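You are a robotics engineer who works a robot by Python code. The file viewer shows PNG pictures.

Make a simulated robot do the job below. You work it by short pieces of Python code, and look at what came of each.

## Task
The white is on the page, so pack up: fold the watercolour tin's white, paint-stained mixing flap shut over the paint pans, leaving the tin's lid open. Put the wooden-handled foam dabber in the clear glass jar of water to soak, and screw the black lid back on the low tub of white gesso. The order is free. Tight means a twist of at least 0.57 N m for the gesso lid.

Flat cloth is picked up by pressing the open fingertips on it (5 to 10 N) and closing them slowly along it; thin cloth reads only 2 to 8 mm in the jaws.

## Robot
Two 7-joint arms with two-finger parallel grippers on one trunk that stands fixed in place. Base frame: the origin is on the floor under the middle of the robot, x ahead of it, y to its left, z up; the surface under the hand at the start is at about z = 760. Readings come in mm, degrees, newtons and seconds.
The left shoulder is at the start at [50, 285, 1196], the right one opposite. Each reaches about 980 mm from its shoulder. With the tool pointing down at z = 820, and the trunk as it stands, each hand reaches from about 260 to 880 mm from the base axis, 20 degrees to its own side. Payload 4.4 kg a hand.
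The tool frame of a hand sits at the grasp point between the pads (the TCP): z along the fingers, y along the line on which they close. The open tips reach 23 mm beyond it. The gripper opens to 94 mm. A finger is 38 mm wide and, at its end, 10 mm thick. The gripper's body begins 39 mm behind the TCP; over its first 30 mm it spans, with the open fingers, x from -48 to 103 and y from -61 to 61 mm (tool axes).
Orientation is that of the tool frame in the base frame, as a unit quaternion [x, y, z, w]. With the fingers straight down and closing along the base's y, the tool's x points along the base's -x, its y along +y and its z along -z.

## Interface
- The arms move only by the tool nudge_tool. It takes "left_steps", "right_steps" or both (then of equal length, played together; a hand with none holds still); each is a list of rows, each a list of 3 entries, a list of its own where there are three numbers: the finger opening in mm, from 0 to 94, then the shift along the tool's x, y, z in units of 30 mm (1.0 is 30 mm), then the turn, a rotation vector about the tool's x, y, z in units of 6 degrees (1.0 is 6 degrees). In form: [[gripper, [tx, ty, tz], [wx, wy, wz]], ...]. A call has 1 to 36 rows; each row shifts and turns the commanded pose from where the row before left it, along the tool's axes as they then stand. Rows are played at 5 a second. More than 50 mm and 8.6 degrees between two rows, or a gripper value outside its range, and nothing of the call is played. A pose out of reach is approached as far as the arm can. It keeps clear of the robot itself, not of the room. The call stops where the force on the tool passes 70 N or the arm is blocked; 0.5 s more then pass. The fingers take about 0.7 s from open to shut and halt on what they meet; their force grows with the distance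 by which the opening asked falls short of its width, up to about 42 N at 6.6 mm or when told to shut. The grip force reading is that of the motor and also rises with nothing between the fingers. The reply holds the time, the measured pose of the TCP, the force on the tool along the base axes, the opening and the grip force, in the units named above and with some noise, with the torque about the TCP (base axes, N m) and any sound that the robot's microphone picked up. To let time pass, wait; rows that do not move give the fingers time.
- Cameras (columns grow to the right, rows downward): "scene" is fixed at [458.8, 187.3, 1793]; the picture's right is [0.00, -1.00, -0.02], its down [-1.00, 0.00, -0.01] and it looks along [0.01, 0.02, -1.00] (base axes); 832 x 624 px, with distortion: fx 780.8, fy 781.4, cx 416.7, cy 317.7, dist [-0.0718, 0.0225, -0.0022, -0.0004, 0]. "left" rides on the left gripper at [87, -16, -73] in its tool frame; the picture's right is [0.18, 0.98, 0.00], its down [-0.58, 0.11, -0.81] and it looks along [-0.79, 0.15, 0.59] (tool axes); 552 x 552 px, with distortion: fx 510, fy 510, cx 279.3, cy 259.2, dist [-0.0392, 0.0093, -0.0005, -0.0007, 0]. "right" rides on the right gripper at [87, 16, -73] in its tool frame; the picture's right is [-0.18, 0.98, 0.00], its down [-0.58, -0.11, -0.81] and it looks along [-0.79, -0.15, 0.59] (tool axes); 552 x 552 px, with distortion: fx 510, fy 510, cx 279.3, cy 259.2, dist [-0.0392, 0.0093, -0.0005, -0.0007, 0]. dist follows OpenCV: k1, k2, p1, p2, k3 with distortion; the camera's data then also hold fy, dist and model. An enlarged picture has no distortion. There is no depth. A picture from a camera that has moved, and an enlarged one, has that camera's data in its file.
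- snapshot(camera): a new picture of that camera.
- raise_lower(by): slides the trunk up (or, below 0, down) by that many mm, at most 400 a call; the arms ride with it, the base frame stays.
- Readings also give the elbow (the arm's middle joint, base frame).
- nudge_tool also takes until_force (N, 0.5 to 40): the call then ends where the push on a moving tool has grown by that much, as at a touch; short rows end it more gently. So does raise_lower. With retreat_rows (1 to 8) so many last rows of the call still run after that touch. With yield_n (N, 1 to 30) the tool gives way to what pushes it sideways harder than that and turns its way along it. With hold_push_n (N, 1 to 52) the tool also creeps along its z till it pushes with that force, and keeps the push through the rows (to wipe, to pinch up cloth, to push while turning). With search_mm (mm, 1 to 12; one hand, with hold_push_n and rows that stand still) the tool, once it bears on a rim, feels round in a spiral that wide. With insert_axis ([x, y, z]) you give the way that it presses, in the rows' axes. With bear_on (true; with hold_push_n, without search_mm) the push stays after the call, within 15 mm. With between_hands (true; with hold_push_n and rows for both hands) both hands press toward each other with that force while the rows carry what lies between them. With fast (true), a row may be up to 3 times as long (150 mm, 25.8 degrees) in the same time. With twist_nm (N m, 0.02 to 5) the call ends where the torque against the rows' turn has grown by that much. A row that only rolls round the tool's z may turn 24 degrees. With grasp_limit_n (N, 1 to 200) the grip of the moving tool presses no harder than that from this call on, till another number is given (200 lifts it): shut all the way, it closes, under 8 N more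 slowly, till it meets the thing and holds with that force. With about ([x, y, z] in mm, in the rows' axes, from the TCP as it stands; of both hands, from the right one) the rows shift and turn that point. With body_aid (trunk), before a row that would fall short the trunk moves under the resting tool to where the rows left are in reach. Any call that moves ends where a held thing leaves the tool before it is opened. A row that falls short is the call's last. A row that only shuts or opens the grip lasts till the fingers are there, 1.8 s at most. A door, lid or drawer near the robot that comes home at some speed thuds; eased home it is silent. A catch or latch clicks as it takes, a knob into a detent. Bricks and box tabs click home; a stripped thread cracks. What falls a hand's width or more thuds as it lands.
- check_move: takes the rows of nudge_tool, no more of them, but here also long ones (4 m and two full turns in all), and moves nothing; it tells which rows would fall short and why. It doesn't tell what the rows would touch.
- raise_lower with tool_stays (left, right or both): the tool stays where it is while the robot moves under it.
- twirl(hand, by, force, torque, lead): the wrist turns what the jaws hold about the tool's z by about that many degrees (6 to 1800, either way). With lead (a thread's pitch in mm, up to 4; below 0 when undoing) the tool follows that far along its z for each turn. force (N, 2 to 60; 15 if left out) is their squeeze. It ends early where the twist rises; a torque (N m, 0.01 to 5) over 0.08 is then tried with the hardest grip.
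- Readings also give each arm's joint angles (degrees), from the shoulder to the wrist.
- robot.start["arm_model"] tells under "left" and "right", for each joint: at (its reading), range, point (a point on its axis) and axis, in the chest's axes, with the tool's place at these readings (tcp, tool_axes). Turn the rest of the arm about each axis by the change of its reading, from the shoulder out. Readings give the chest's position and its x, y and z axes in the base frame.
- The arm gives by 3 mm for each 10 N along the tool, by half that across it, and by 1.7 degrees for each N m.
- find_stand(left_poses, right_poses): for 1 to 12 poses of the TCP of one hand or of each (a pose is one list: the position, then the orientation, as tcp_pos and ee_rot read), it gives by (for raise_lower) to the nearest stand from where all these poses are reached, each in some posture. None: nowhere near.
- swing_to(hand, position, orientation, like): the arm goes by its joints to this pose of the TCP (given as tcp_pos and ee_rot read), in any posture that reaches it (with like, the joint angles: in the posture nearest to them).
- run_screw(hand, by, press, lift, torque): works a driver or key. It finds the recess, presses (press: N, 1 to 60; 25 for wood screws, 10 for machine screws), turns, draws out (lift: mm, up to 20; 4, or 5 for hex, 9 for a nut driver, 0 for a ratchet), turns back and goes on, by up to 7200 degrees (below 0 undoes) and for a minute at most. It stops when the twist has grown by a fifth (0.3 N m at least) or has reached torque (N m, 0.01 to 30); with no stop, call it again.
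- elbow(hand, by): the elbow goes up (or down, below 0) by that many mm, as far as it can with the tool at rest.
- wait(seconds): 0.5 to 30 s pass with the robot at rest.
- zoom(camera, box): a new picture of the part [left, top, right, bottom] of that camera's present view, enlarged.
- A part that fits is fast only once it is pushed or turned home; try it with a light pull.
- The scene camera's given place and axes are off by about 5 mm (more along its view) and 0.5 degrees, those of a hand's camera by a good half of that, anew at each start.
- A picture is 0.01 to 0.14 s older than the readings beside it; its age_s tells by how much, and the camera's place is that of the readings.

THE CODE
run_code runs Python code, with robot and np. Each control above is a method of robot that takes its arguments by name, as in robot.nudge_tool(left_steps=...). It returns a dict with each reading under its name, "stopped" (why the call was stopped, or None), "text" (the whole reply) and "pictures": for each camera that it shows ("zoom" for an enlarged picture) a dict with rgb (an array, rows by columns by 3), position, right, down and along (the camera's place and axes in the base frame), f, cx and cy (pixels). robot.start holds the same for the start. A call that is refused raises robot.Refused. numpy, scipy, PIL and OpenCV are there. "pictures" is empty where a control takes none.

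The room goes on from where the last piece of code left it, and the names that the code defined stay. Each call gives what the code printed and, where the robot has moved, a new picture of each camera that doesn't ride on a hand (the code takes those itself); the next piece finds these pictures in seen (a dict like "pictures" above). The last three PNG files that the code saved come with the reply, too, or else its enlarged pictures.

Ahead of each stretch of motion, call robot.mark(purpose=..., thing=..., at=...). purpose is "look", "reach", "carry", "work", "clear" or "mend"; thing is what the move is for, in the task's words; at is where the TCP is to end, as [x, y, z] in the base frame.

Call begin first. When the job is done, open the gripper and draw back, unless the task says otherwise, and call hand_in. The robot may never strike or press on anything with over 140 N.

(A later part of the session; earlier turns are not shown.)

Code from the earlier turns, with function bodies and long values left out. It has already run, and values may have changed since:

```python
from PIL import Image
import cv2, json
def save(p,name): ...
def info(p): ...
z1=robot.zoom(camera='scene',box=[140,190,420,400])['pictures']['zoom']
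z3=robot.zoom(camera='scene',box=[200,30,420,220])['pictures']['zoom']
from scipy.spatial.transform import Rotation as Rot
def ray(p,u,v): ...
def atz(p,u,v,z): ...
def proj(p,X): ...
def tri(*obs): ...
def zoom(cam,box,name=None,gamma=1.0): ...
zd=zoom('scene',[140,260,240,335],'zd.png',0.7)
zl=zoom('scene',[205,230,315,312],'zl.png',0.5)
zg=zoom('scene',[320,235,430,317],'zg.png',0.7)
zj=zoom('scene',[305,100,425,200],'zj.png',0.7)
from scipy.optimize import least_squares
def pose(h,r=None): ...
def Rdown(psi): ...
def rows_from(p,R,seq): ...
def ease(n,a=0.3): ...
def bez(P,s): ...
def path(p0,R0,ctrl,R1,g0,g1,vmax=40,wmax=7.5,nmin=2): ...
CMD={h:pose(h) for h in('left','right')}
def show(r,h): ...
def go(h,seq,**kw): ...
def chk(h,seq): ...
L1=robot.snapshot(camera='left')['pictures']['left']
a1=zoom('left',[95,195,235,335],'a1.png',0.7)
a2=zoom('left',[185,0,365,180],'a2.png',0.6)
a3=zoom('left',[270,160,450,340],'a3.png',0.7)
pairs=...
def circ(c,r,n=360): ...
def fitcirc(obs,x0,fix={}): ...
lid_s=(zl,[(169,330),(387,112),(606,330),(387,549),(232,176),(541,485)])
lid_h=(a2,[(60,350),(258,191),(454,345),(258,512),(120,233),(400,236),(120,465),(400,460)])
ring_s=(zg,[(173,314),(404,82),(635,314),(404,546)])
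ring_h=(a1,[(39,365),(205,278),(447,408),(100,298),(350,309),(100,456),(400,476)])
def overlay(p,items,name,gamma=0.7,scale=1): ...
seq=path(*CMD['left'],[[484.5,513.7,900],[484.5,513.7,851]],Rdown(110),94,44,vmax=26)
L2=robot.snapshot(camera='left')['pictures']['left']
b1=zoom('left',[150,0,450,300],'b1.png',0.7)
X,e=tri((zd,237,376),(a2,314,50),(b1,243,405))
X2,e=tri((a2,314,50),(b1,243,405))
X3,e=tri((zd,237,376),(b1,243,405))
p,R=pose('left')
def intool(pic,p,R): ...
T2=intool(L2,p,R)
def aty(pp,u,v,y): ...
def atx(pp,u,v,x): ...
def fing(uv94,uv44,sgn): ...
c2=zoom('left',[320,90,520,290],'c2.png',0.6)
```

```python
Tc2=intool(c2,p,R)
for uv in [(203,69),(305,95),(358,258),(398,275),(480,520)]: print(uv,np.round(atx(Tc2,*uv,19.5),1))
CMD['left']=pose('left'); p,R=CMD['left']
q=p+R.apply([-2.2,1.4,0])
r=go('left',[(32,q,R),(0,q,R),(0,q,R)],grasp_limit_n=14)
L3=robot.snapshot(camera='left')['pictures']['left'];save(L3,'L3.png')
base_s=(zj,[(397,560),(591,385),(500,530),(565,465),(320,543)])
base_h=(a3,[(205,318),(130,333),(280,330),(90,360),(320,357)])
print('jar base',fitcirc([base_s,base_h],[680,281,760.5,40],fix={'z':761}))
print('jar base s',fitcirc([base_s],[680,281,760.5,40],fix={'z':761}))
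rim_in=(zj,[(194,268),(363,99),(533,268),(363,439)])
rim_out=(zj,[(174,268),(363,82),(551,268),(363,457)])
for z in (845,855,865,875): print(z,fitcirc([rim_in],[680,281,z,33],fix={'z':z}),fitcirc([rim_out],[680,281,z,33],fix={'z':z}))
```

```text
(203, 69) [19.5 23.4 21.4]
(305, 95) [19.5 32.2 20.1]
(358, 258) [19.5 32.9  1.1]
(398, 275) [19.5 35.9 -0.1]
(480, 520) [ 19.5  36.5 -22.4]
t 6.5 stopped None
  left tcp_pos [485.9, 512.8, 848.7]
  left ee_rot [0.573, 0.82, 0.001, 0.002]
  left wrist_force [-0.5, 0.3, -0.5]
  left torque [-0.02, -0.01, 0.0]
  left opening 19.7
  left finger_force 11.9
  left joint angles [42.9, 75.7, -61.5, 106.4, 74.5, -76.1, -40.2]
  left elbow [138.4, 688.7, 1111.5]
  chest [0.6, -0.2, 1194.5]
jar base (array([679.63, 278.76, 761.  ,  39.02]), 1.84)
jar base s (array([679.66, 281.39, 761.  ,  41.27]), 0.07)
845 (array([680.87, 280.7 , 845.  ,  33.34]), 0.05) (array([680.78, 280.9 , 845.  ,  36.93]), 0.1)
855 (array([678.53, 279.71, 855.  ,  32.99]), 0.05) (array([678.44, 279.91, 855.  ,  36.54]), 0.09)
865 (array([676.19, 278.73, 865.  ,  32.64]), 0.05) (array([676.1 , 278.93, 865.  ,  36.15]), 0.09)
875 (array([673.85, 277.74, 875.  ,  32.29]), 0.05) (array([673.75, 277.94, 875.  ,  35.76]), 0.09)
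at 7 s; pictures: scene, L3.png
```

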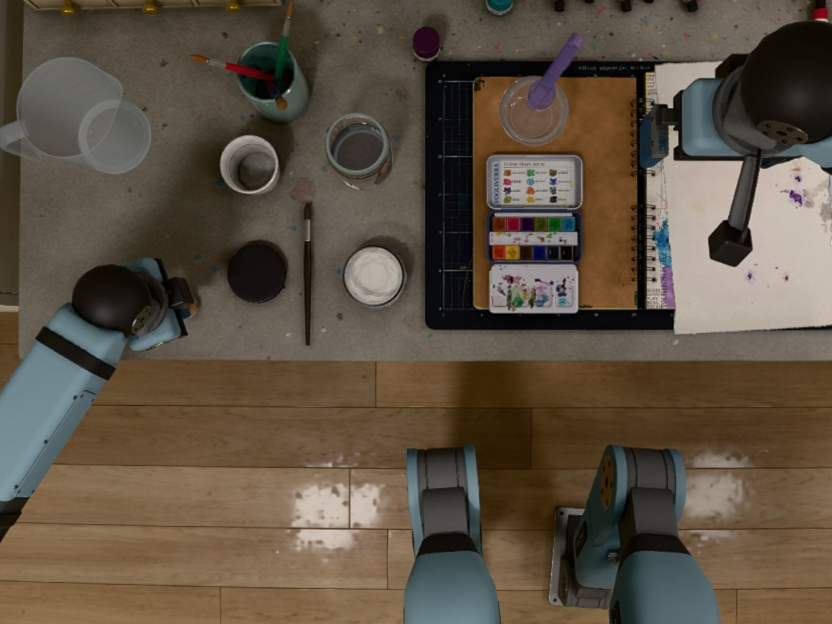

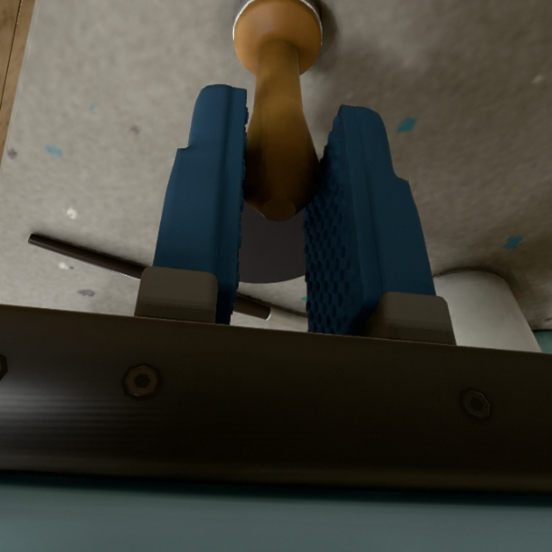

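```python
def poly(W,rad):
    W=[np.array(w,float) for w in W]; pts=[W[0]]
    rad=rad if hasattr(rad,'__len__') else [rad]*(len(W)-2)
    for i in range(1,len(W)-1):
        a,b,c=W[i-1],W[i],W[i+1]
        rr=rad[i-1]; r1,r2=(rr if hasattr(rr,'__len__') else (rr,rr))
        A=b+(a-b)/np.linalg.norm(a-b)*min(r1,np.linalg.norm(a-b)); C=b+(c-b)/np.linalg.norm(c-b)*min(r2,np.linalg.norm(c-b))
        pts+= [bez([A,b,C],s) for s in np.linspace(0,1,30)]
    pts.append(W[-1]); return np.array(pts)
def ppath(h,W,rad,R1,g0,g1,vmax=40,wmax=7.5,rs=(0,1),gs=(0,1),rv=None,nmin=2,a=0.3):
    p0,R0=CMD[h]; pts=poly([p0]+list(W),rad)
    L=np.r_[0,np.cumsum(np.linalg.norm(np.diff(pts,axis=0),axis=1))]
    if rv is None: rv=(R0.inv()*R1).as_rotvec()
    ang=np.degrees(np.linalg.norm(rv)); n=nmin
    f=lambda s,ab: np.clip((s-ab[0])/(ab[1]-ab[0]),0,1)
    while True:
        e=ease(n,a); E=np.r_[0,e]
        if np.diff(E).max()*L[-1]<=vmax and np.diff(f(E,rs)).max()*ang<=wmax: break
        n+=1
    return [(g0+(g1-g0)*f(s,gs),np.array([np.interp(s*L[-1],L,pts[:,i]) for i in range(3)]),R0*Rot.from_rotvec(rv*f(s,rs))) for s in e]
CMD['left']=pose('left')
J=np.array([680.5,281.0])
seq=ppath('left',[[486,513,975],[J[0],J[1],975],[J[0],J[1],893]],[(90,100),(60,40)],Rdown(190),0,0,vmax=36,rs=(0.04,0.88))
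for g,q,Q in seq: print(np.round(q),round(np.hypot(*(q[:2]-J))),round(q[2]-88))
chk('left',seq)
```

```text
[486. 513. 854.] 303 766
[486. 513. 869.] 303 781
[486. 513. 893.] 302 805
[490. 509. 923.] 297 835
[501. 495. 951.] 279 863
[520. 472. 968.] 250 880
[542. 447. 975.] 216 887
[564. 420. 975.] 182 887
[586. 394. 975.] 148 887
[608. 368. 975.] 113 887
[630. 342. 975.] 79 887
[652. 315. 974.] 45 886
[672. 291. 964.] 13 876
[680. 281. 937.] 0 849
[680. 281. 914.] 0 826
[680. 281. 898.] 0 810
[680. 281. 893.] 0 805
every row is in reach
at 7 s; pictures: scene
```

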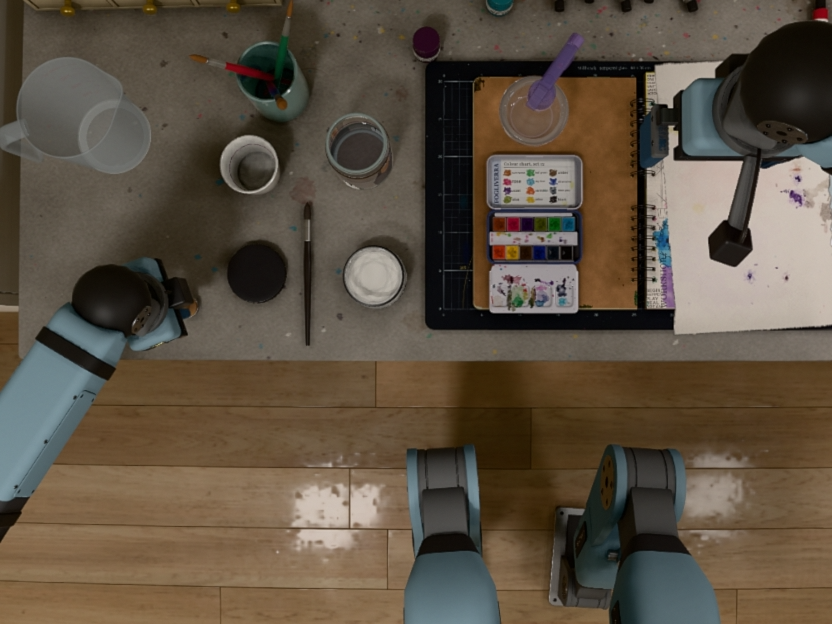

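```python
robot.mark(purpose='carry',thing='wooden-handled foam dabber',at=[680,281,853])
seq=ppath('left',[[486,513,978],[J[0],J[1],978],[J[0],J[1],895]],[(90,100),(55,35)],Rdown(190),0,0,vmax=32,rs=(0.04,0.88))
r=go('left',seq)
L4=robot.snapshot(camera='left')['pictures']['left'];save(L4,'L4.png')
d1=zoom('left',[130,0,430,300],'d1.png',0.7)
```

```text
t 10.8 stopped None
  left tcp_pos [680.5, 280.7, 895.7]
  left ee_rot [-0.086, 0.996, 0.0, -0.003]
  left wrist_force [0.6, 0.0, 0.0]
  left torque [-0.01, -0.01, 0.0]
  left opening 19.7
  left finger_force 11.9
  left joint angles [59.0, 35.3, -59.9, 81.7, 63.9, -96.6, 48.2]
  left elbow [359.1, 512.7, 1020.6]
  chest [-0.7, -0.6, 1195.1]
at 11 s; pictures: scene, L4.png, d1.png
```

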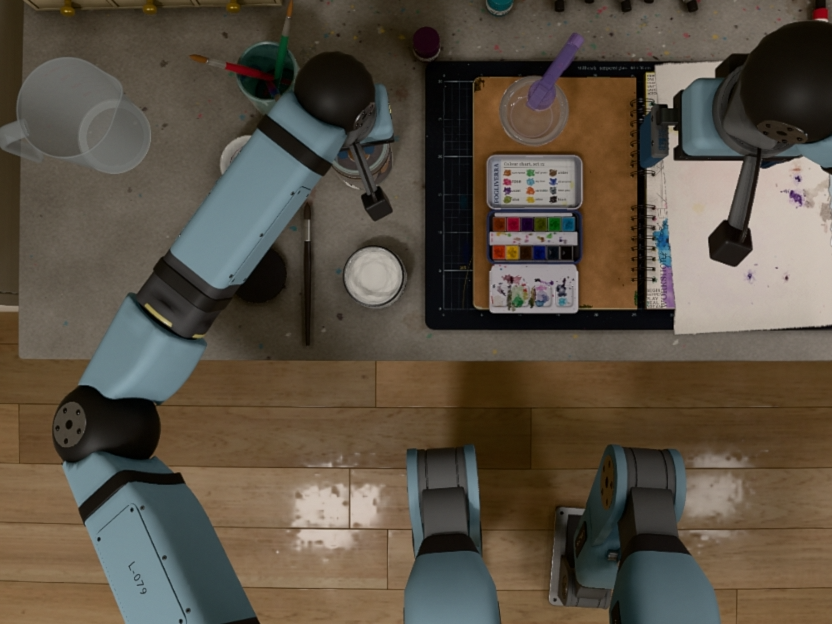

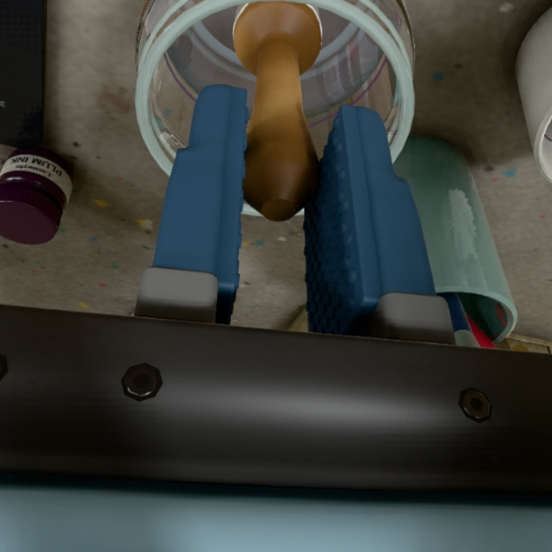

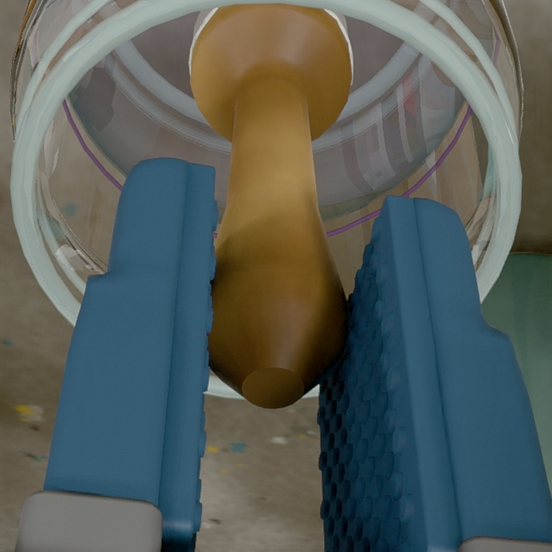

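```python
rin_h=(d1,[(27,190),(36,250),(82,311),(55,118),(100,60),(170,18),(400,32),(460,95),(497,190),(492,255)])
rout_h=(d1,[(11,185),(25,258),(72,322),(522,200),(508,260),(482,303),(215,395),(312,398)])
print('in both',fitcirc([rim_in,rin_h],[680,281,850,33]))
print('out both',fitcirc([rim_out,rout_h],[680,281,850,36]))
print('in hand',fitcirc([rin_h],[680,281,850,33],fix={'r':33.1}))
print('out hand',fitcirc([rout_h],[680,281,850,36],fix={'r':36.7}))
c,_=fitcirc([rout_h],[680,281,850,36],fix={'r':36.7})
overlay(d1,[(circ(c[:3],36.7,120),(255,0,0)),(circ(c[:3],33.1,120),(255,255,0))],'o.png')
```

```text
in both (array([676.64, 278.53, 863.89,  32.58]), 0.43)
out both (array([677.01, 278.94, 862.58,  36.  ]), 0.36)
in hand (array([678.08, 278.93, 862.  ,  33.1 ]), 0.48)
out hand (array([679.84, 279.85, 859.57,  36.7 ]), 0.18)
at 11 s; pictures: o.png
```

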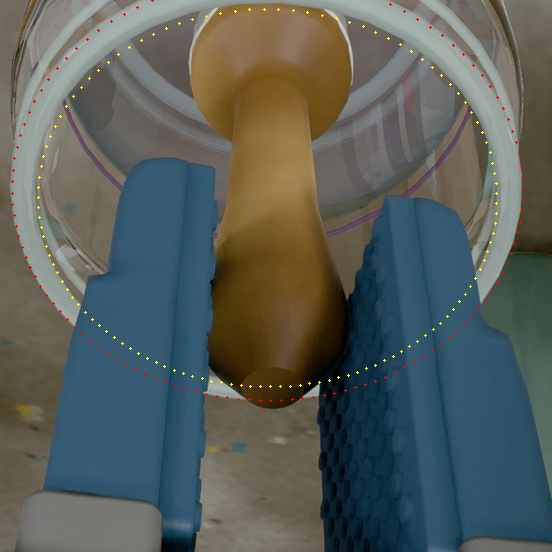

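```python
CMD['left']=pose('left'); p,R=CMD['left']; R=Rdown(190)
seq=[(0,[679.2,279.8,891],R),(0,[678.5,279.3,883],R),(0,[678.5,279.3,874],R),(0,[678.5,279.3,868],R),(0,[678.5,279.3,864.5],R)]
r=go('left',seq,until_force=4)
L5=robot.snapshot(camera='left')['pictures']['left'];save(L5,'L5.png')
```

```text
t 12.4 stopped None
  left tcp_pos [678.3, 279.7, 864.7]
  left ee_rot [-0.086, 0.996, -0.001, 0.001]
  left wrist_force [0.3, -1.5, 0.3]
  left torque [0.01, -0.02, 0.01]
  left opening 19.7
  left finger_force 12.0
  left joint angles [57.4, 35.2, -61.5, 80.8, 62.9, -93.2, 48.0]
  left elbow [353.3, 514.1, 1014.5]
  chest [-0.6, -0.6, 1194.8]
at 12 s; pictures: scene, L5.png
```

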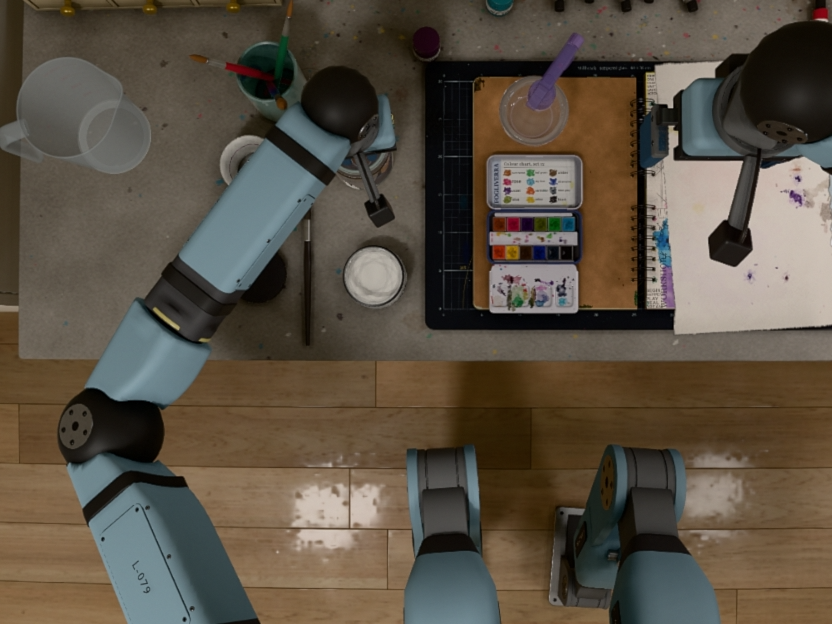

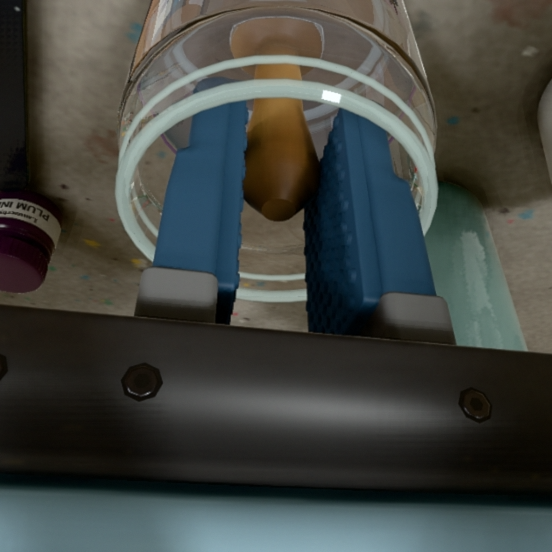

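```python
robot.mark(purpose='clear',thing='wooden-handled foam dabber',at=[678,280,915])
CMD['left']=pose('left'); p,R=CMD['left']
r=go('left',[(25,p,R),(25,p,R),(25,p,R)]); print(r['text'])
L6=robot.snapshot(camera='left')['pictures']['left'];save(L6,'L6.png')
```

```text
t 13.6 stopped None
  left tcp_pos [678.3, 279.6, 864.8]
  left ee_rot [-0.086, 0.996, -0.001, 0.001]
  left wrist_force [0.1, -0.9, 0.8]
  left torque [0.01, -0.03, 0.0]
  left opening 24.5
  left finger_force 0.0
  left joint angles [57.4, 35.2, -61.5, 80.7, 62.9, -93.2, 48.0]
  left elbow [353.3, 514.1, 1014.5]
  chest [-0.7, -0.6, 1194.8]
t: 13.6
left_tcp_pos: [678.3, 279.6, 864.8]
left_ee_rot: [-0.086, 0.996, -0.001, 0.001]
left_wrist_force: [0.1, -0.9, 0.8]
left_mean force: [0.04, 0.1, 0.09]
left_torque: [0.01, -0.03, 0.0]
left_opening: 24.5
left_finger_force: 0.0
left_joint angles: [57.4, 35.2, -61.5, 80.7, 62.9, -93.2, 48.0]
left_elbow: [353.3, 514.1, 1014.5]
right_tcp_pos: [621.2, -52.8, 1125.0]
right_ee_rot: [0.0, 1.0, 0.0, -0.001]
right_wrist_force: [-0.7, 0.7, -0.8]
right_mean force: [-0.03, -0.05, -0.32]
right_torque: [0.01, 0.01, 0.0]
right_opening: 93.9
right_finger_force: 0.0
right_joint angles: [90.1, 19.4, -77.4, 86.9, -90.6, 102.6, -112.6]
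right_elbow: [452.5, -406.4, 1199.8]
left joints allow a turn about the tool's z of: [220.0, -150.0]
trunk travel left (down, up): [-275.0, 288.0]
chest position: [-0.7, -0.6, 1194.8]
chest axes: [[1.0, 0.0, 0.0], [0.0, 1.0, 0.0], [0.0, 0.0, 1.0]]
at 14 s; pictures: scene, L6.png
```

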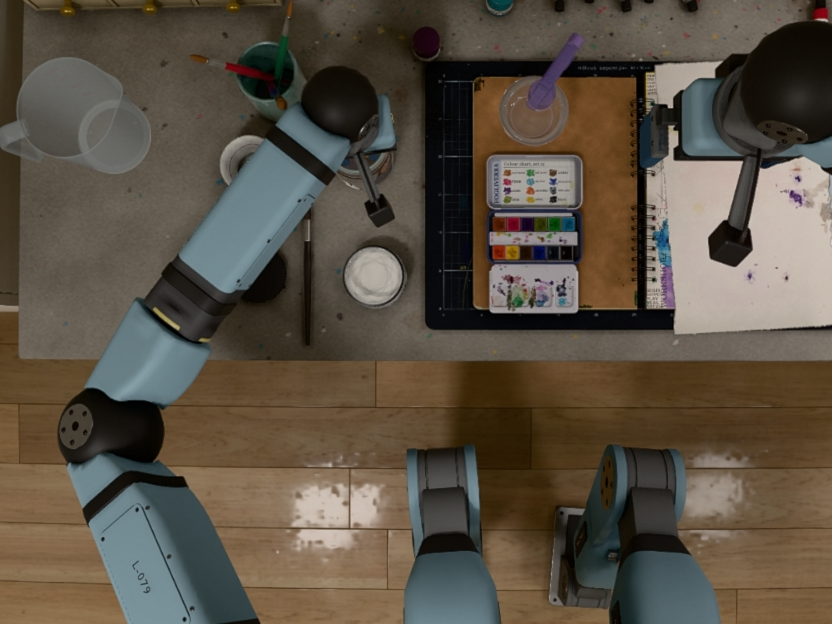

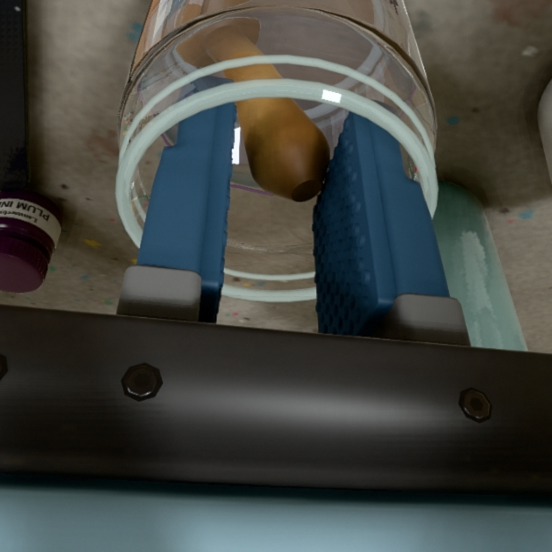

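```python
CMD['left']=pose('left'); p,R=CMD['left']
LID=np.array([527.0,420.3])
seq=ppath('left',[[p[0],p[1],930],[LID[0],LID[1],900],[LID[0],LID[1],822]],[(32,60),(70,60)],Rdown(270),25,94,vmax=32,rs=(0.13,0.95),gs=(0.2,0.7))
for g,q,Q in seq: print(round(g),np.round(q))
chk('left',seq)
```

```text
25 [678. 280. 868.]
25 [678. 280. 879.]
25 [678. 280. 895.]
25 [674. 284. 914.]
30 [658. 298. 923.]
40 [641. 314. 922.]
51 [624. 330. 919.]
61 [607. 346. 916.]
72 [590. 362. 913.]
82 [573. 377. 909.]
92 [557. 393. 903.]
94 [542. 406. 890.]
94 [532. 416. 872.]
94 [528. 420. 852.]
94 [527. 420. 836.]
94 [527. 420. 826.]
94 [527. 420. 822.]
every row is in reach
at 14 s; pictures: scene
```

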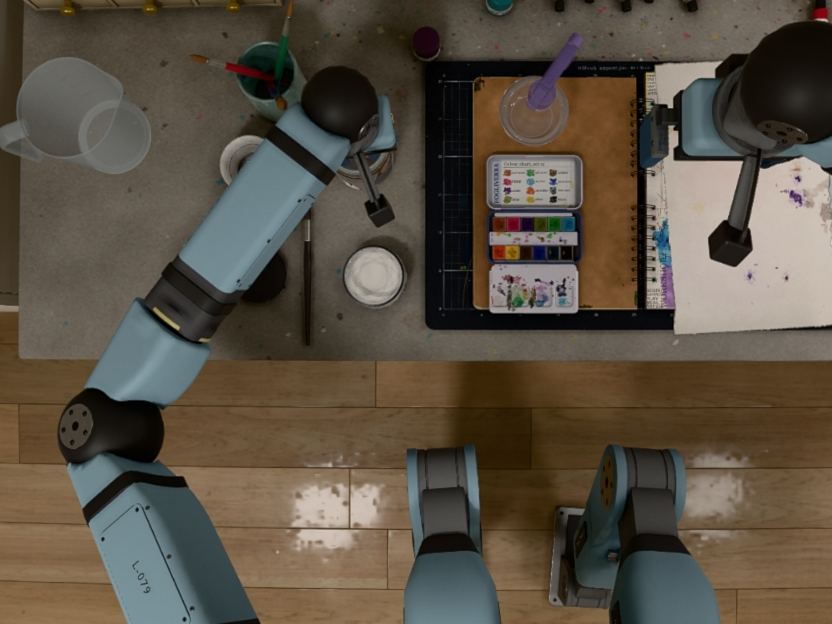

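```python
robot.mark(purpose='reach',thing='black lid',at=[527,420,785])
r=go('left',seq)
L7=robot.snapshot(camera='left')['pictures']['left'];save(L7,'L7.png')
e1=zoom('left',[110,0,450,340],'e1.png',0.6)
zj2=zoom('scene',[305,100,425,200],'zj2.png',0.7)
```

```text
t 17.5 stopped None
  left tcp_pos [527.5, 419.4, 821.5]
  left ee_rot [0.71, -0.705, -0.001, 0.001]
  left wrist_force [-0.4, 0.4, 0.0]
  left torque [0.02, -0.01, 0.01]
  left opening 92.4
  left finger_force 0.0
  left joint angles [34.1, 58.5, -48.0, 103.4, 63.0, -87.6, 125.5]
  left elbow [190.6, 634.3, 1012.2]
  chest [-0.6, 0.8, 1196.1]
at 18 s; pictures: scene, L7.png, e1.png, zj2.png
```

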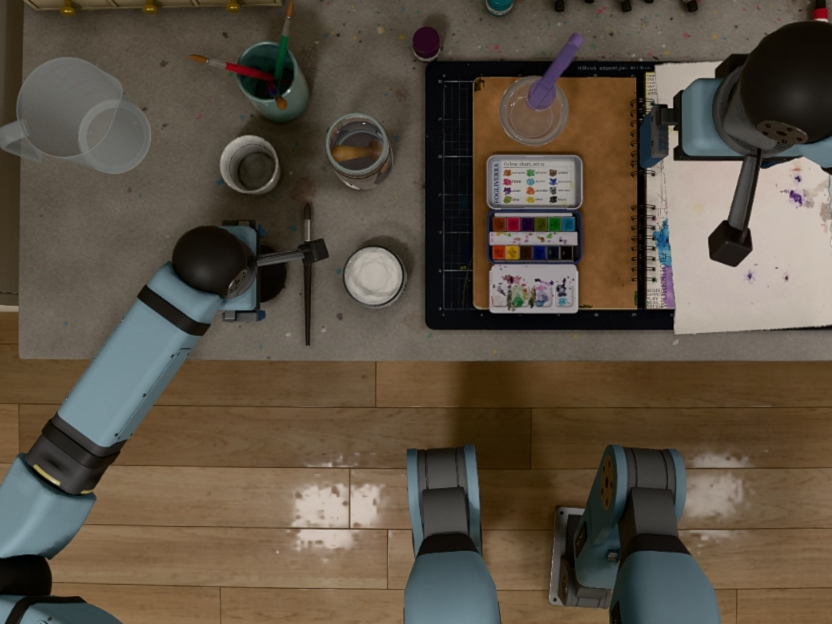

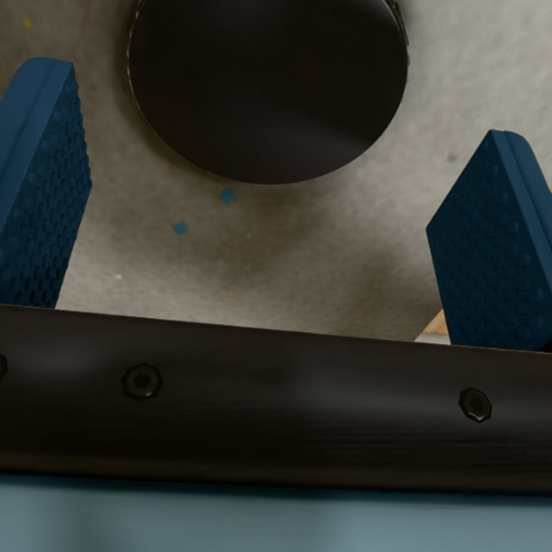

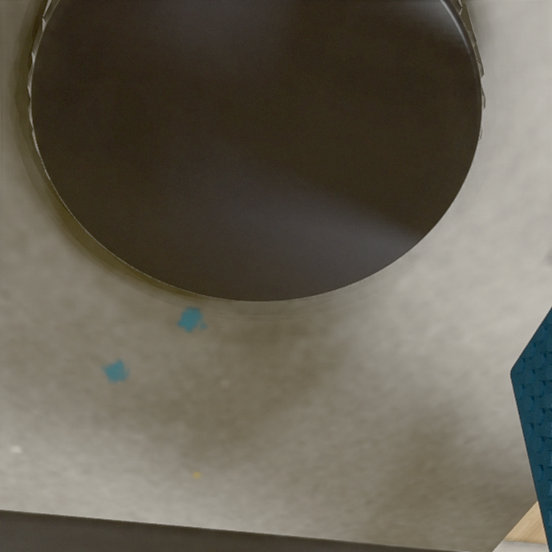

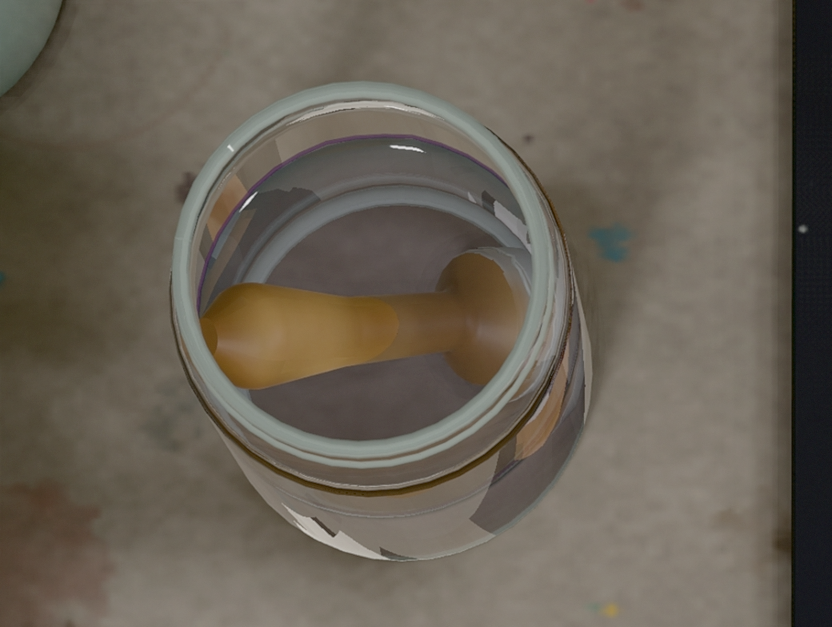

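```python
def ortho(pic,c,half,res=0.1,z=760.4):
    n=int(2*half/res); gx,gy=np.meshgrid((np.arange(n)-n/2+.5)*res,(np.arange(n)-n/2+.5)*res,indexing='ij')
    X=np.stack([c[0]+gx.ravel(),c[1]+gy.ravel(),np.full(n*n,z)],1)
    uv=proj(pic,X).reshape(n,n,2).astype(np.float32)
    return cv2.remap(np.asarray(pic['rgb']).astype(np.float32),uv[...,0],uv[...,1],cv2.INTER_LINEAR,borderMode=cv2.BORDER_REPLICATE),gx,gy
def refine(pic,u,v,kind,half=7,z=760.4):
    c=atz(pic,u,v,z)
    for it in range(2):
        im,gx,gy=ortho(pic,c,half,z=z); s=im.sum(2)+1
        f={'b':(im[...,2]-im[...,0])/s,'y':(im[...,0]-im[...,2])/s,'w':s}[kind]
        f=cv2.GaussianBlur(f,(0,0),2); f=f-np.median(f); w=np.clip(f-0.45*f.max(),0,0.2*f.max())
        c=c+np.array([(w*gx).sum()/w.sum(),(w*gy).sum()/w.sum(),0])
    return proj(pic,c)[0],c
# obs: name -> list of (cam, pic, u, v)
raw={'A':('b',[('s',z1,225,238),('s',zd,622,82),('l',a2,451,106),('l',b1,352,285),('l',e1,190,319)]),
'B':('b',[('s',z1,175,201),('l',L1,384,14),('l',e1,116,371)]),
'C':('b',[('s',z1,458,118),('l',a3,118,93),('l',L2,514,249)]),
'D':('b',[('s',z1,592,243),('s',zg,140,276),('l',a1,422,65),('l',L2,311,302)]),
'E':('w',[('s',z1,444,430),('l',L1,118,99),('l',L3,71,213)]),
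'G':('b',[('s',z1,362,464),('l',L1,110,38),('l',L2,61,157)]),
'H':('y',[('s',z1,354,101),('l',a2,525,464),('l',L7,26,22)]),
'I':('y',[('s',zd,204,141),('l',b1,542,11),('l',e1,197,474)]),
'J':('w',[('s',z1,84,141),('l',e1,16,450)]),
}
OBS={}
for k,(kind,l) in raw.items():
    OBS[k]=[]
    for cam,pic,u,v in l:
        uv,c=refine(pic,u,v,kind,half=7 if kind=='b' else 5); OBS[k].append((cam,pic,uv)); print(k,cam,np.round(uv-[u,v],1),np.round(c[:2],1))
sj=zoom('scene',[280,0,460,135],'sj.png',0.7)
```

```text
A s [-0.6 -0.7] [532.5 479.1]
A s [-0.8  0.1] [532.4 479. ]
A l [-0.2  1.5] [535.3 479.7]
A l [0.2 1.2] [535.2 478.8]
A l [-0.3 -0.1] [535.5 476.5]
B s [-1.  -0.5] [549.2 502.1]
B l [-0.   0.2] [551.6 502.7]
B l [-0.6  0.4] [552.1 499.5]
C s [ 0.4 -1.6] [587. 373.]
C l [0.3 0.3] [589.8 373.6]
C l [0.4 0.3] [652.4 472.3]
D s [-0.1  0.3] [529.6 312.5]
D s [0.9 1.8] [529.5 312.4]
D l [-1.5 -0.1] [532.6 313. ]
D l [0.  0.5] [589.7 372.5]
E s [-1.  -0.5] [445.7 379.8]
E l [-0.2 -0. ] [448.3 380.4]
E l [ 0.4 -0.2] [448.7 379.5]
G s [-0.4 -0.3] [430.2 416.6]
G l [-0.3 -0.4] [432.9 417.1]
G l [-0.5 -0.4] [432.8 416.5]
H s [ 0.3 -0.5] [594.3 420.2]
H l [-0.1 -0.2] [597. 421.]
H l [1.1 0.7] [597.  417.7]
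I s [ 0.3 -0.4] [523.  547.3]
I l [-1.9  1.3] [525.7 547.2]
I l [-0.7  0.5] [526.  544.9]
J s [-0.4 -0.6] [576.5 543.3]
J l [-0.6 -0.7] [579.5 541. ]
at 18 s; pictures: sj.png
```

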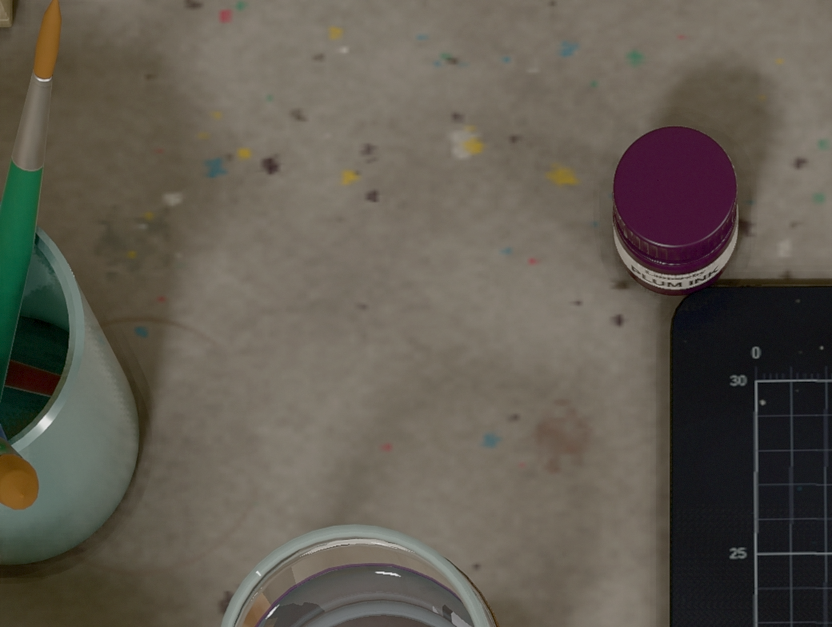

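```python
raw['C']=('b',[('s',z1,458,118),('l',a3,118,93),('l',L2,311,302)])
raw['D']=('b',[('s',z1,592,243),('s',zg,140,276),('l',a1,422,65)])
raw['Y']=('y',[('s',sj,562,176),('l',L4,101,203),('l',L5,92,243)])
raw['K']=('b',[('s',z3,377,380),('l',L4,438,76),('l',L5,452,121)])
raw['M']=('b',[('s',z3,121,501),('l',L2,514,249),('l',L1,476,131)])
OBS={};P0={}
for k,(kind,l) in raw.items():
    OBS[k]=[]
    for cam,pic,u,v in l:
        uv,c=refine(pic,u,v,kind,half=7 if kind=='b' else 5); OBS[k].append((cam,pic,uv)); P0[k]=c
        if k in 'YKMC': print(k,cam,np.round(uv-[u,v],1),np.round(c[:2],1))
def corr(pic,d):
    M=np.stack([pic['right'],pic['down'],pic['along']],1).astype(float)
    q=dict(pic); q['position']=np.array(pic['position'],float)+M@d[:3]
    M2=M@Rot.from_rotvec(np.radians(d[3:6])).as_matrix()
    q['right'],q['down'],q['along']=M2.T; return q
keys=list(OBS)
def res(v):
    D={'s':v[:6],'l':v[6:12]};zt=v[12];out=[]
    for i,k in enumerate(keys):
        for cam,pic,uv in OBS[k]:
            out+=list((atz(corr(pic,D[cam]),*uv,zt)[:2]-v[13+2*i:15+2*i])/0.4)
    out+=list(v[:3]/[4,4,8])+list(v[3:6]/0.4)+list(v[6:9]/2)+list(v[9:12]/0.25)+[(zt-760)/3]
    # finger tip corners
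    T=corr(T2,v[6:12])
    a=aty(T,393,113,22.9);b=aty(T,189,80,-22.9)
    out+=[(a[0]-b[0])/0.5,(a[2]-b[2])/0.5]
    return out
s=least_squares(res,np.r_[np.zeros(12),760,np.concatenate([P0[k][:2] for k in keys])])
DC={'s':s.x[:6],'l':s.x[6:12]};ZT=s.x[12]
print(np.round(s.x[:13],2),np.sqrt(np.mean(s.fun**2)))
cov=np.linalg.inv(s.jac.T@s.jac);print(np.round(np.sqrt(np.diag(cov))[:13],2))
T=corr(T2,DC['l']);print(aty(T,393,113,22.9),aty(T,189,80,-22.9),aty(T,348,212,22.9))
cs=lambda o:(corr(o[0],DC['s']),o[1]); cl=lambda o:(corr(o[0],DC['l']),o[1])
lid_h2=(e1,[(31,100),(45,167),(100,244),(180,289),(265,301),(350,285),(430,232),(474,160),(481,100),(463,30),(47,22)])
print('lid',fitcirc([cs(lid_s),cl(lid_h),cl(lid_h2)],[528,420,772,38]),fitcirc([cl(lid_h),cl(lid_h2)],[528,420,772,38]))
print('ring',fitcirc([cs(ring_s),cl(ring_h)],[520,262,810,38]))
```

```text
C s [ 0.4 -1.6] [587. 373.]
C l [0.3 0.3] [589.8 373.6]
C l [0.  0.5] [589.7 372.5]
Y s [0.6 0.8] [842.2 228.7]
Y l [-0.7 -0.4] [844.2 228.2]
Y l [-0.6 -0.5] [845.8 227.3]
K s [-0.7 -0. ] [698.9 368.7]
K l [-0.4  0.1] [700.5 367.8]
K l [ 0.6 -0.7] [700.9 367.4]
M s [ 2.6 -0.7] [650.  472.6]
M l [0.4 0.3] [652.4 472.3]
M l [-0.1  0.3] [652.  473.6]
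[-1.2100e+00 -6.4000e-01 -1.0200e+00  1.6000e-01  1.5000e-01 -1.1000e-01
  3.0000e-02  6.0000e-01  1.2600e+00 -1.5000e-01 -9.0000e-02 -6.0000e-02
  7.6114e+02] 0.5361575838119345
[3.21 3.33 2.32 0.18 0.17 0.08 0.16 1.35 1.02 0.09 0.06 0.08 1.65]
[18.45437942 22.9        20.88379043] [ 18.59999699 -22.9         20.9724622 ] [-16.79770327  22.9         21.60374893]
lid (array([529.49, 419.56, 772.37,  38.37]), 0.38) (array([529.52, 419.74, 772.47,  38.28]), 0.38)
ring (array([523.35, 261.15, 813.23,  39.06]), 0.63)
at 18 s; pictures: none, as the robot has not moved
```

```python
CMD['left']=pose('left'); R=Rdown(270)
seq=[(94,[528.5,419.5,814],R),(94,[529.5,419.6,802],R),(94,[529.5,419.6,792],R),(94,[529.5,419.6,787],R),(94,[529.5,419.6,785],R)]
r=go('left',seq,until_force=5)
L8=robot.snapshot(camera='left')['pictures']['left'];save(L8,'L8.png')
f1=zoom('left',[20,0,552,330],'f1.png',0.6)
```

```text
t 19.6 stopped None
  left tcp_pos [529.8, 420.5, 784.8]
  left ee_rot [-0.706, 0.708, 0.002, -0.002]
  left wrist_force [0.3, 0.1, 0.3]
  left torque [0.04, 0.01, 0.0]
  left opening 92.4
  left finger_force 0.1
  left joint angles [32.3, 56.7, -49.1, 100.1, 60.6, -84.5, 123.8]
  left elbow [190.9, 628.3, 995.0]
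  chest [-0.5, 0.8, 1196.1]
at 20 s; pictures: scene, L8.png, f1.png
```

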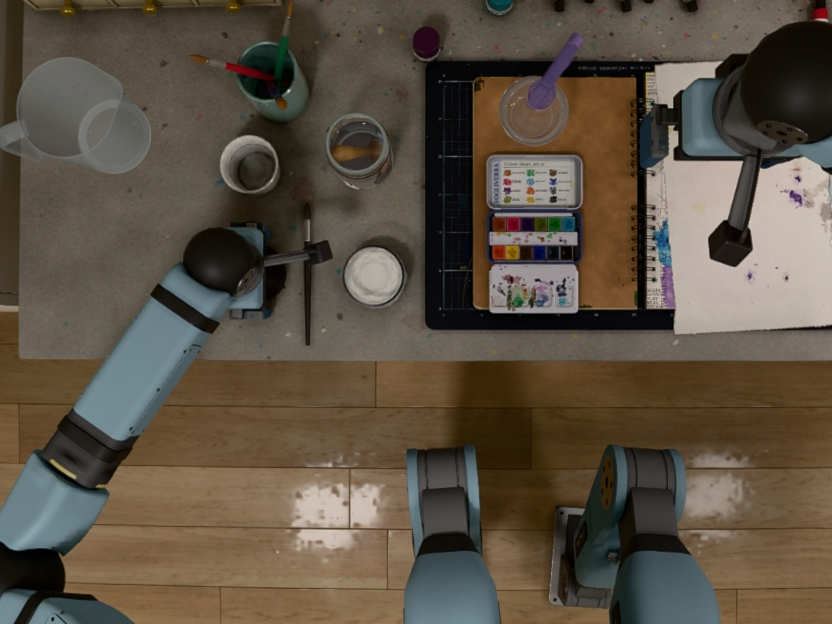

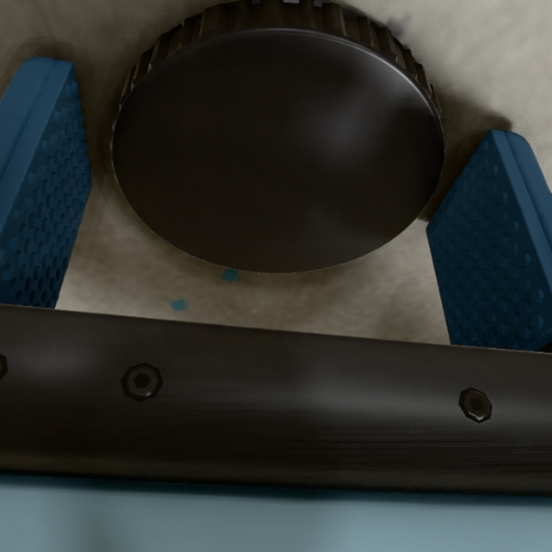

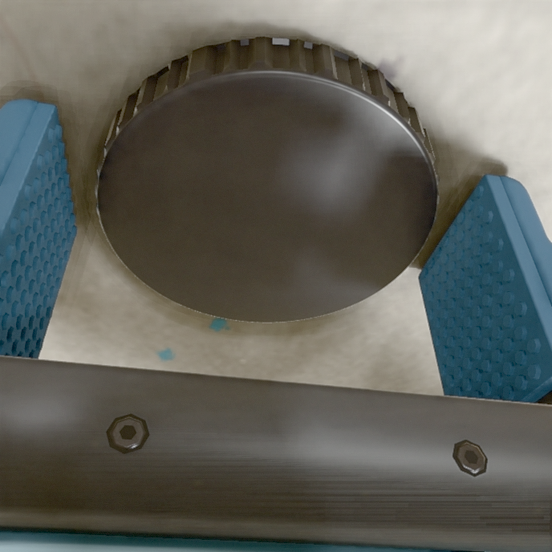

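```python
lid_h3=(L8,[(111,148),(130,92),(180,50),(275,28),(370,51),(425,98),(445,155),(430,200),(370,250),(275,273),(190,255),(130,200)])
c,e=fitcirc([cl(lid_h3)],[529,420,772,38.3],fix={'r':38.33}); print(c,e)
p,R=pose('left'); print('in tool',R.inv().apply(c[:3]-p))
overlay(corr(L8,DC['l']),[(circ(c[:3],38.33,120),(255,0,0)),(circ([c[0],c[1],761],39,120),(255,255,0))],'o.png',0.6,2)
```

```text
[528.39 420.3  771.51  38.33] 0.44
in tool [ 0.20388149  1.33421583 13.29776299]
at 20 s; pictures: o.png
```

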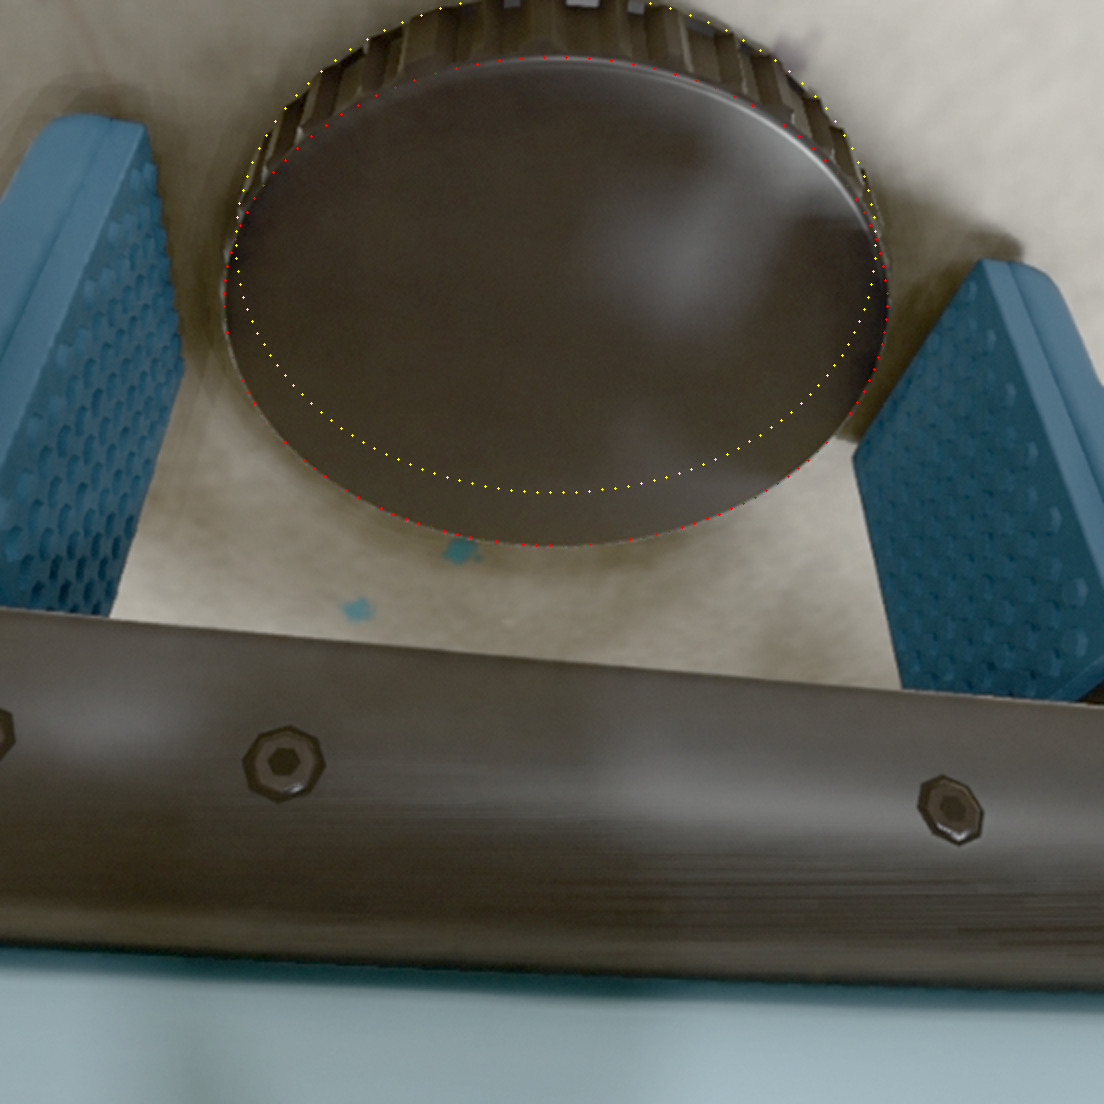

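```python
CMD['left']=pose('left'); p,R=CMD['left']
q=p+R.apply([0,0.6,0.5])
r=go('left',[(80,q,R),(60,q,R),(60,q,R)],grasp_limit_n=200); print(r['text'])
L9=robot.snapshot(camera='left')['pictures']['left'];save(L9,'L9.png')
```

```text
t 20.5 stopped None
  left tcp_pos [527.2, 419.9, 786.5]
  left ee_rot [-0.707, 0.707, -0.001, 0.001]
  left wrist_force [0.0, 0.1, 0.3]
  left torque [0.03, -0.01, 0.02]
  left opening 75.6
  left finger_force 42.1
  left joint angles [32.0, 56.9, -49.0, 100.6, 60.3, -83.9, 124.0]
  left elbow [189.2, 627.3, 996.5]
  chest [-0.5, 0.8, 1196.1]
t: 20.5
left_tcp_pos: [527.2, 419.9, 786.5]
left_ee_rot: [-0.707, 0.707, -0.001, 0.001]
left_wrist_force: [0.0, 0.1, 0.3]
left_mean force: [0.05, 0.11, -0.34]
left_torque: [0.03, -0.01, 0.02]
left_opening: 75.6
left_finger_force: 42.1
left_joint angles: [32.0, 56.9, -49.0, 100.6, 60.3, -83.9, 124.0]
left_elbow: [189.2, 627.3, 996.5]
right_tcp_pos: [621.2, -52.8, 1125.0]
right_ee_rot: [0.0, 1.0, 0.0, -0.001]
right_wrist_force: [-0.5, -0.7, -0.4]
right_mean force: [-0.39, -0.02, 0.2]
right_torque: [0.0, -0.06, -0.01]
right_opening: 93.9
right_finger_force: 0.0
right_joint angles: [90.1, 19.4, -77.5, 86.9, -90.6, 102.5, -112.5]
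right_elbow: [452.7, -403.8, 1200.6]
left joints allow a turn about the tool's z of: [300.0, -50.0]
trunk travel left (down, up): [-275.0, 288.0]
chest position: [-0.5, 0.8, 1196.1]
chest axes: [[1.0, 0.0, 0.0], [0.0, 1.0, 0.0], [0.0, 0.0, 1.0]]
at 21 s; pictures: scene, L9.png
```

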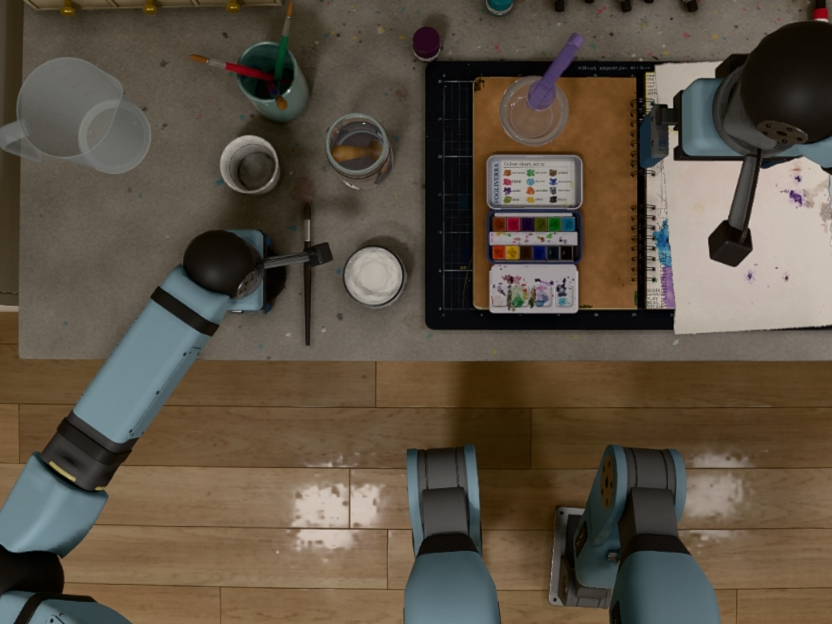

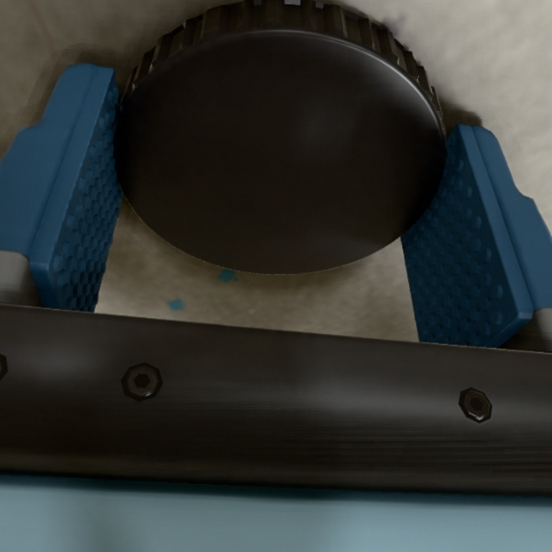

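```python
sl0=zoom('scene',[195,215,345,327],'sl0.png',0.6)
robot.mark(purpose='carry',thing='black lid',at=[523,261,842])
CMD['left']=pose('left'); p,R=CMD['left']
TUB=np.array([522.8,261.3])
seq=ppath('left',[[p[0],p[1],878],[TUB[0],TUB[1],878],[TUB[0],TUB[1],857]],[(75,70),(45,18)],Rdown(292),60,60,vmax=28,rs=(0.1,0.9))
for g,q,Q in seq: print(round(g),np.round(q))
r=go('left',seq)
L10=robot.snapshot(camera='left')['pictures']['left'];save(L10,'L10.png')
sg1=zoom('scene',[320,225,450,322],'sg1.png',0.6)
```

```text
60 [527. 420. 793.]
60 [527. 420. 811.]
60 [527. 416. 835.]
60 [527. 403. 859.]
60 [526. 380. 873.]
60 [525. 354. 878.]
60 [525. 327. 878.]
60 [524. 300. 878.]
60 [523. 275. 874.]
60 [523. 262. 863.]
60 [523. 261. 857.]
t 23.1 stopped None
  left tcp_pos [522.0, 261.7, 855.0]
  left ee_rot [0.827, -0.562, 0.0, -0.001]
  left wrist_force [0.1, 0.1, -0.8]
  left torque [0.0, 0.02, 0.02]
  left opening 75.6
  left finger_force 42.4
  left joint angles [38.9, 42.5, -50.7, 109.5, 56.4, -100.6, 162.6]
  left elbow [260.3, 560.0, 952.3]
  chest [-0.5, 0.7, 1196.0]
at 23 s; pictures: scene, sl0.png, L10.png, sg1.png
```

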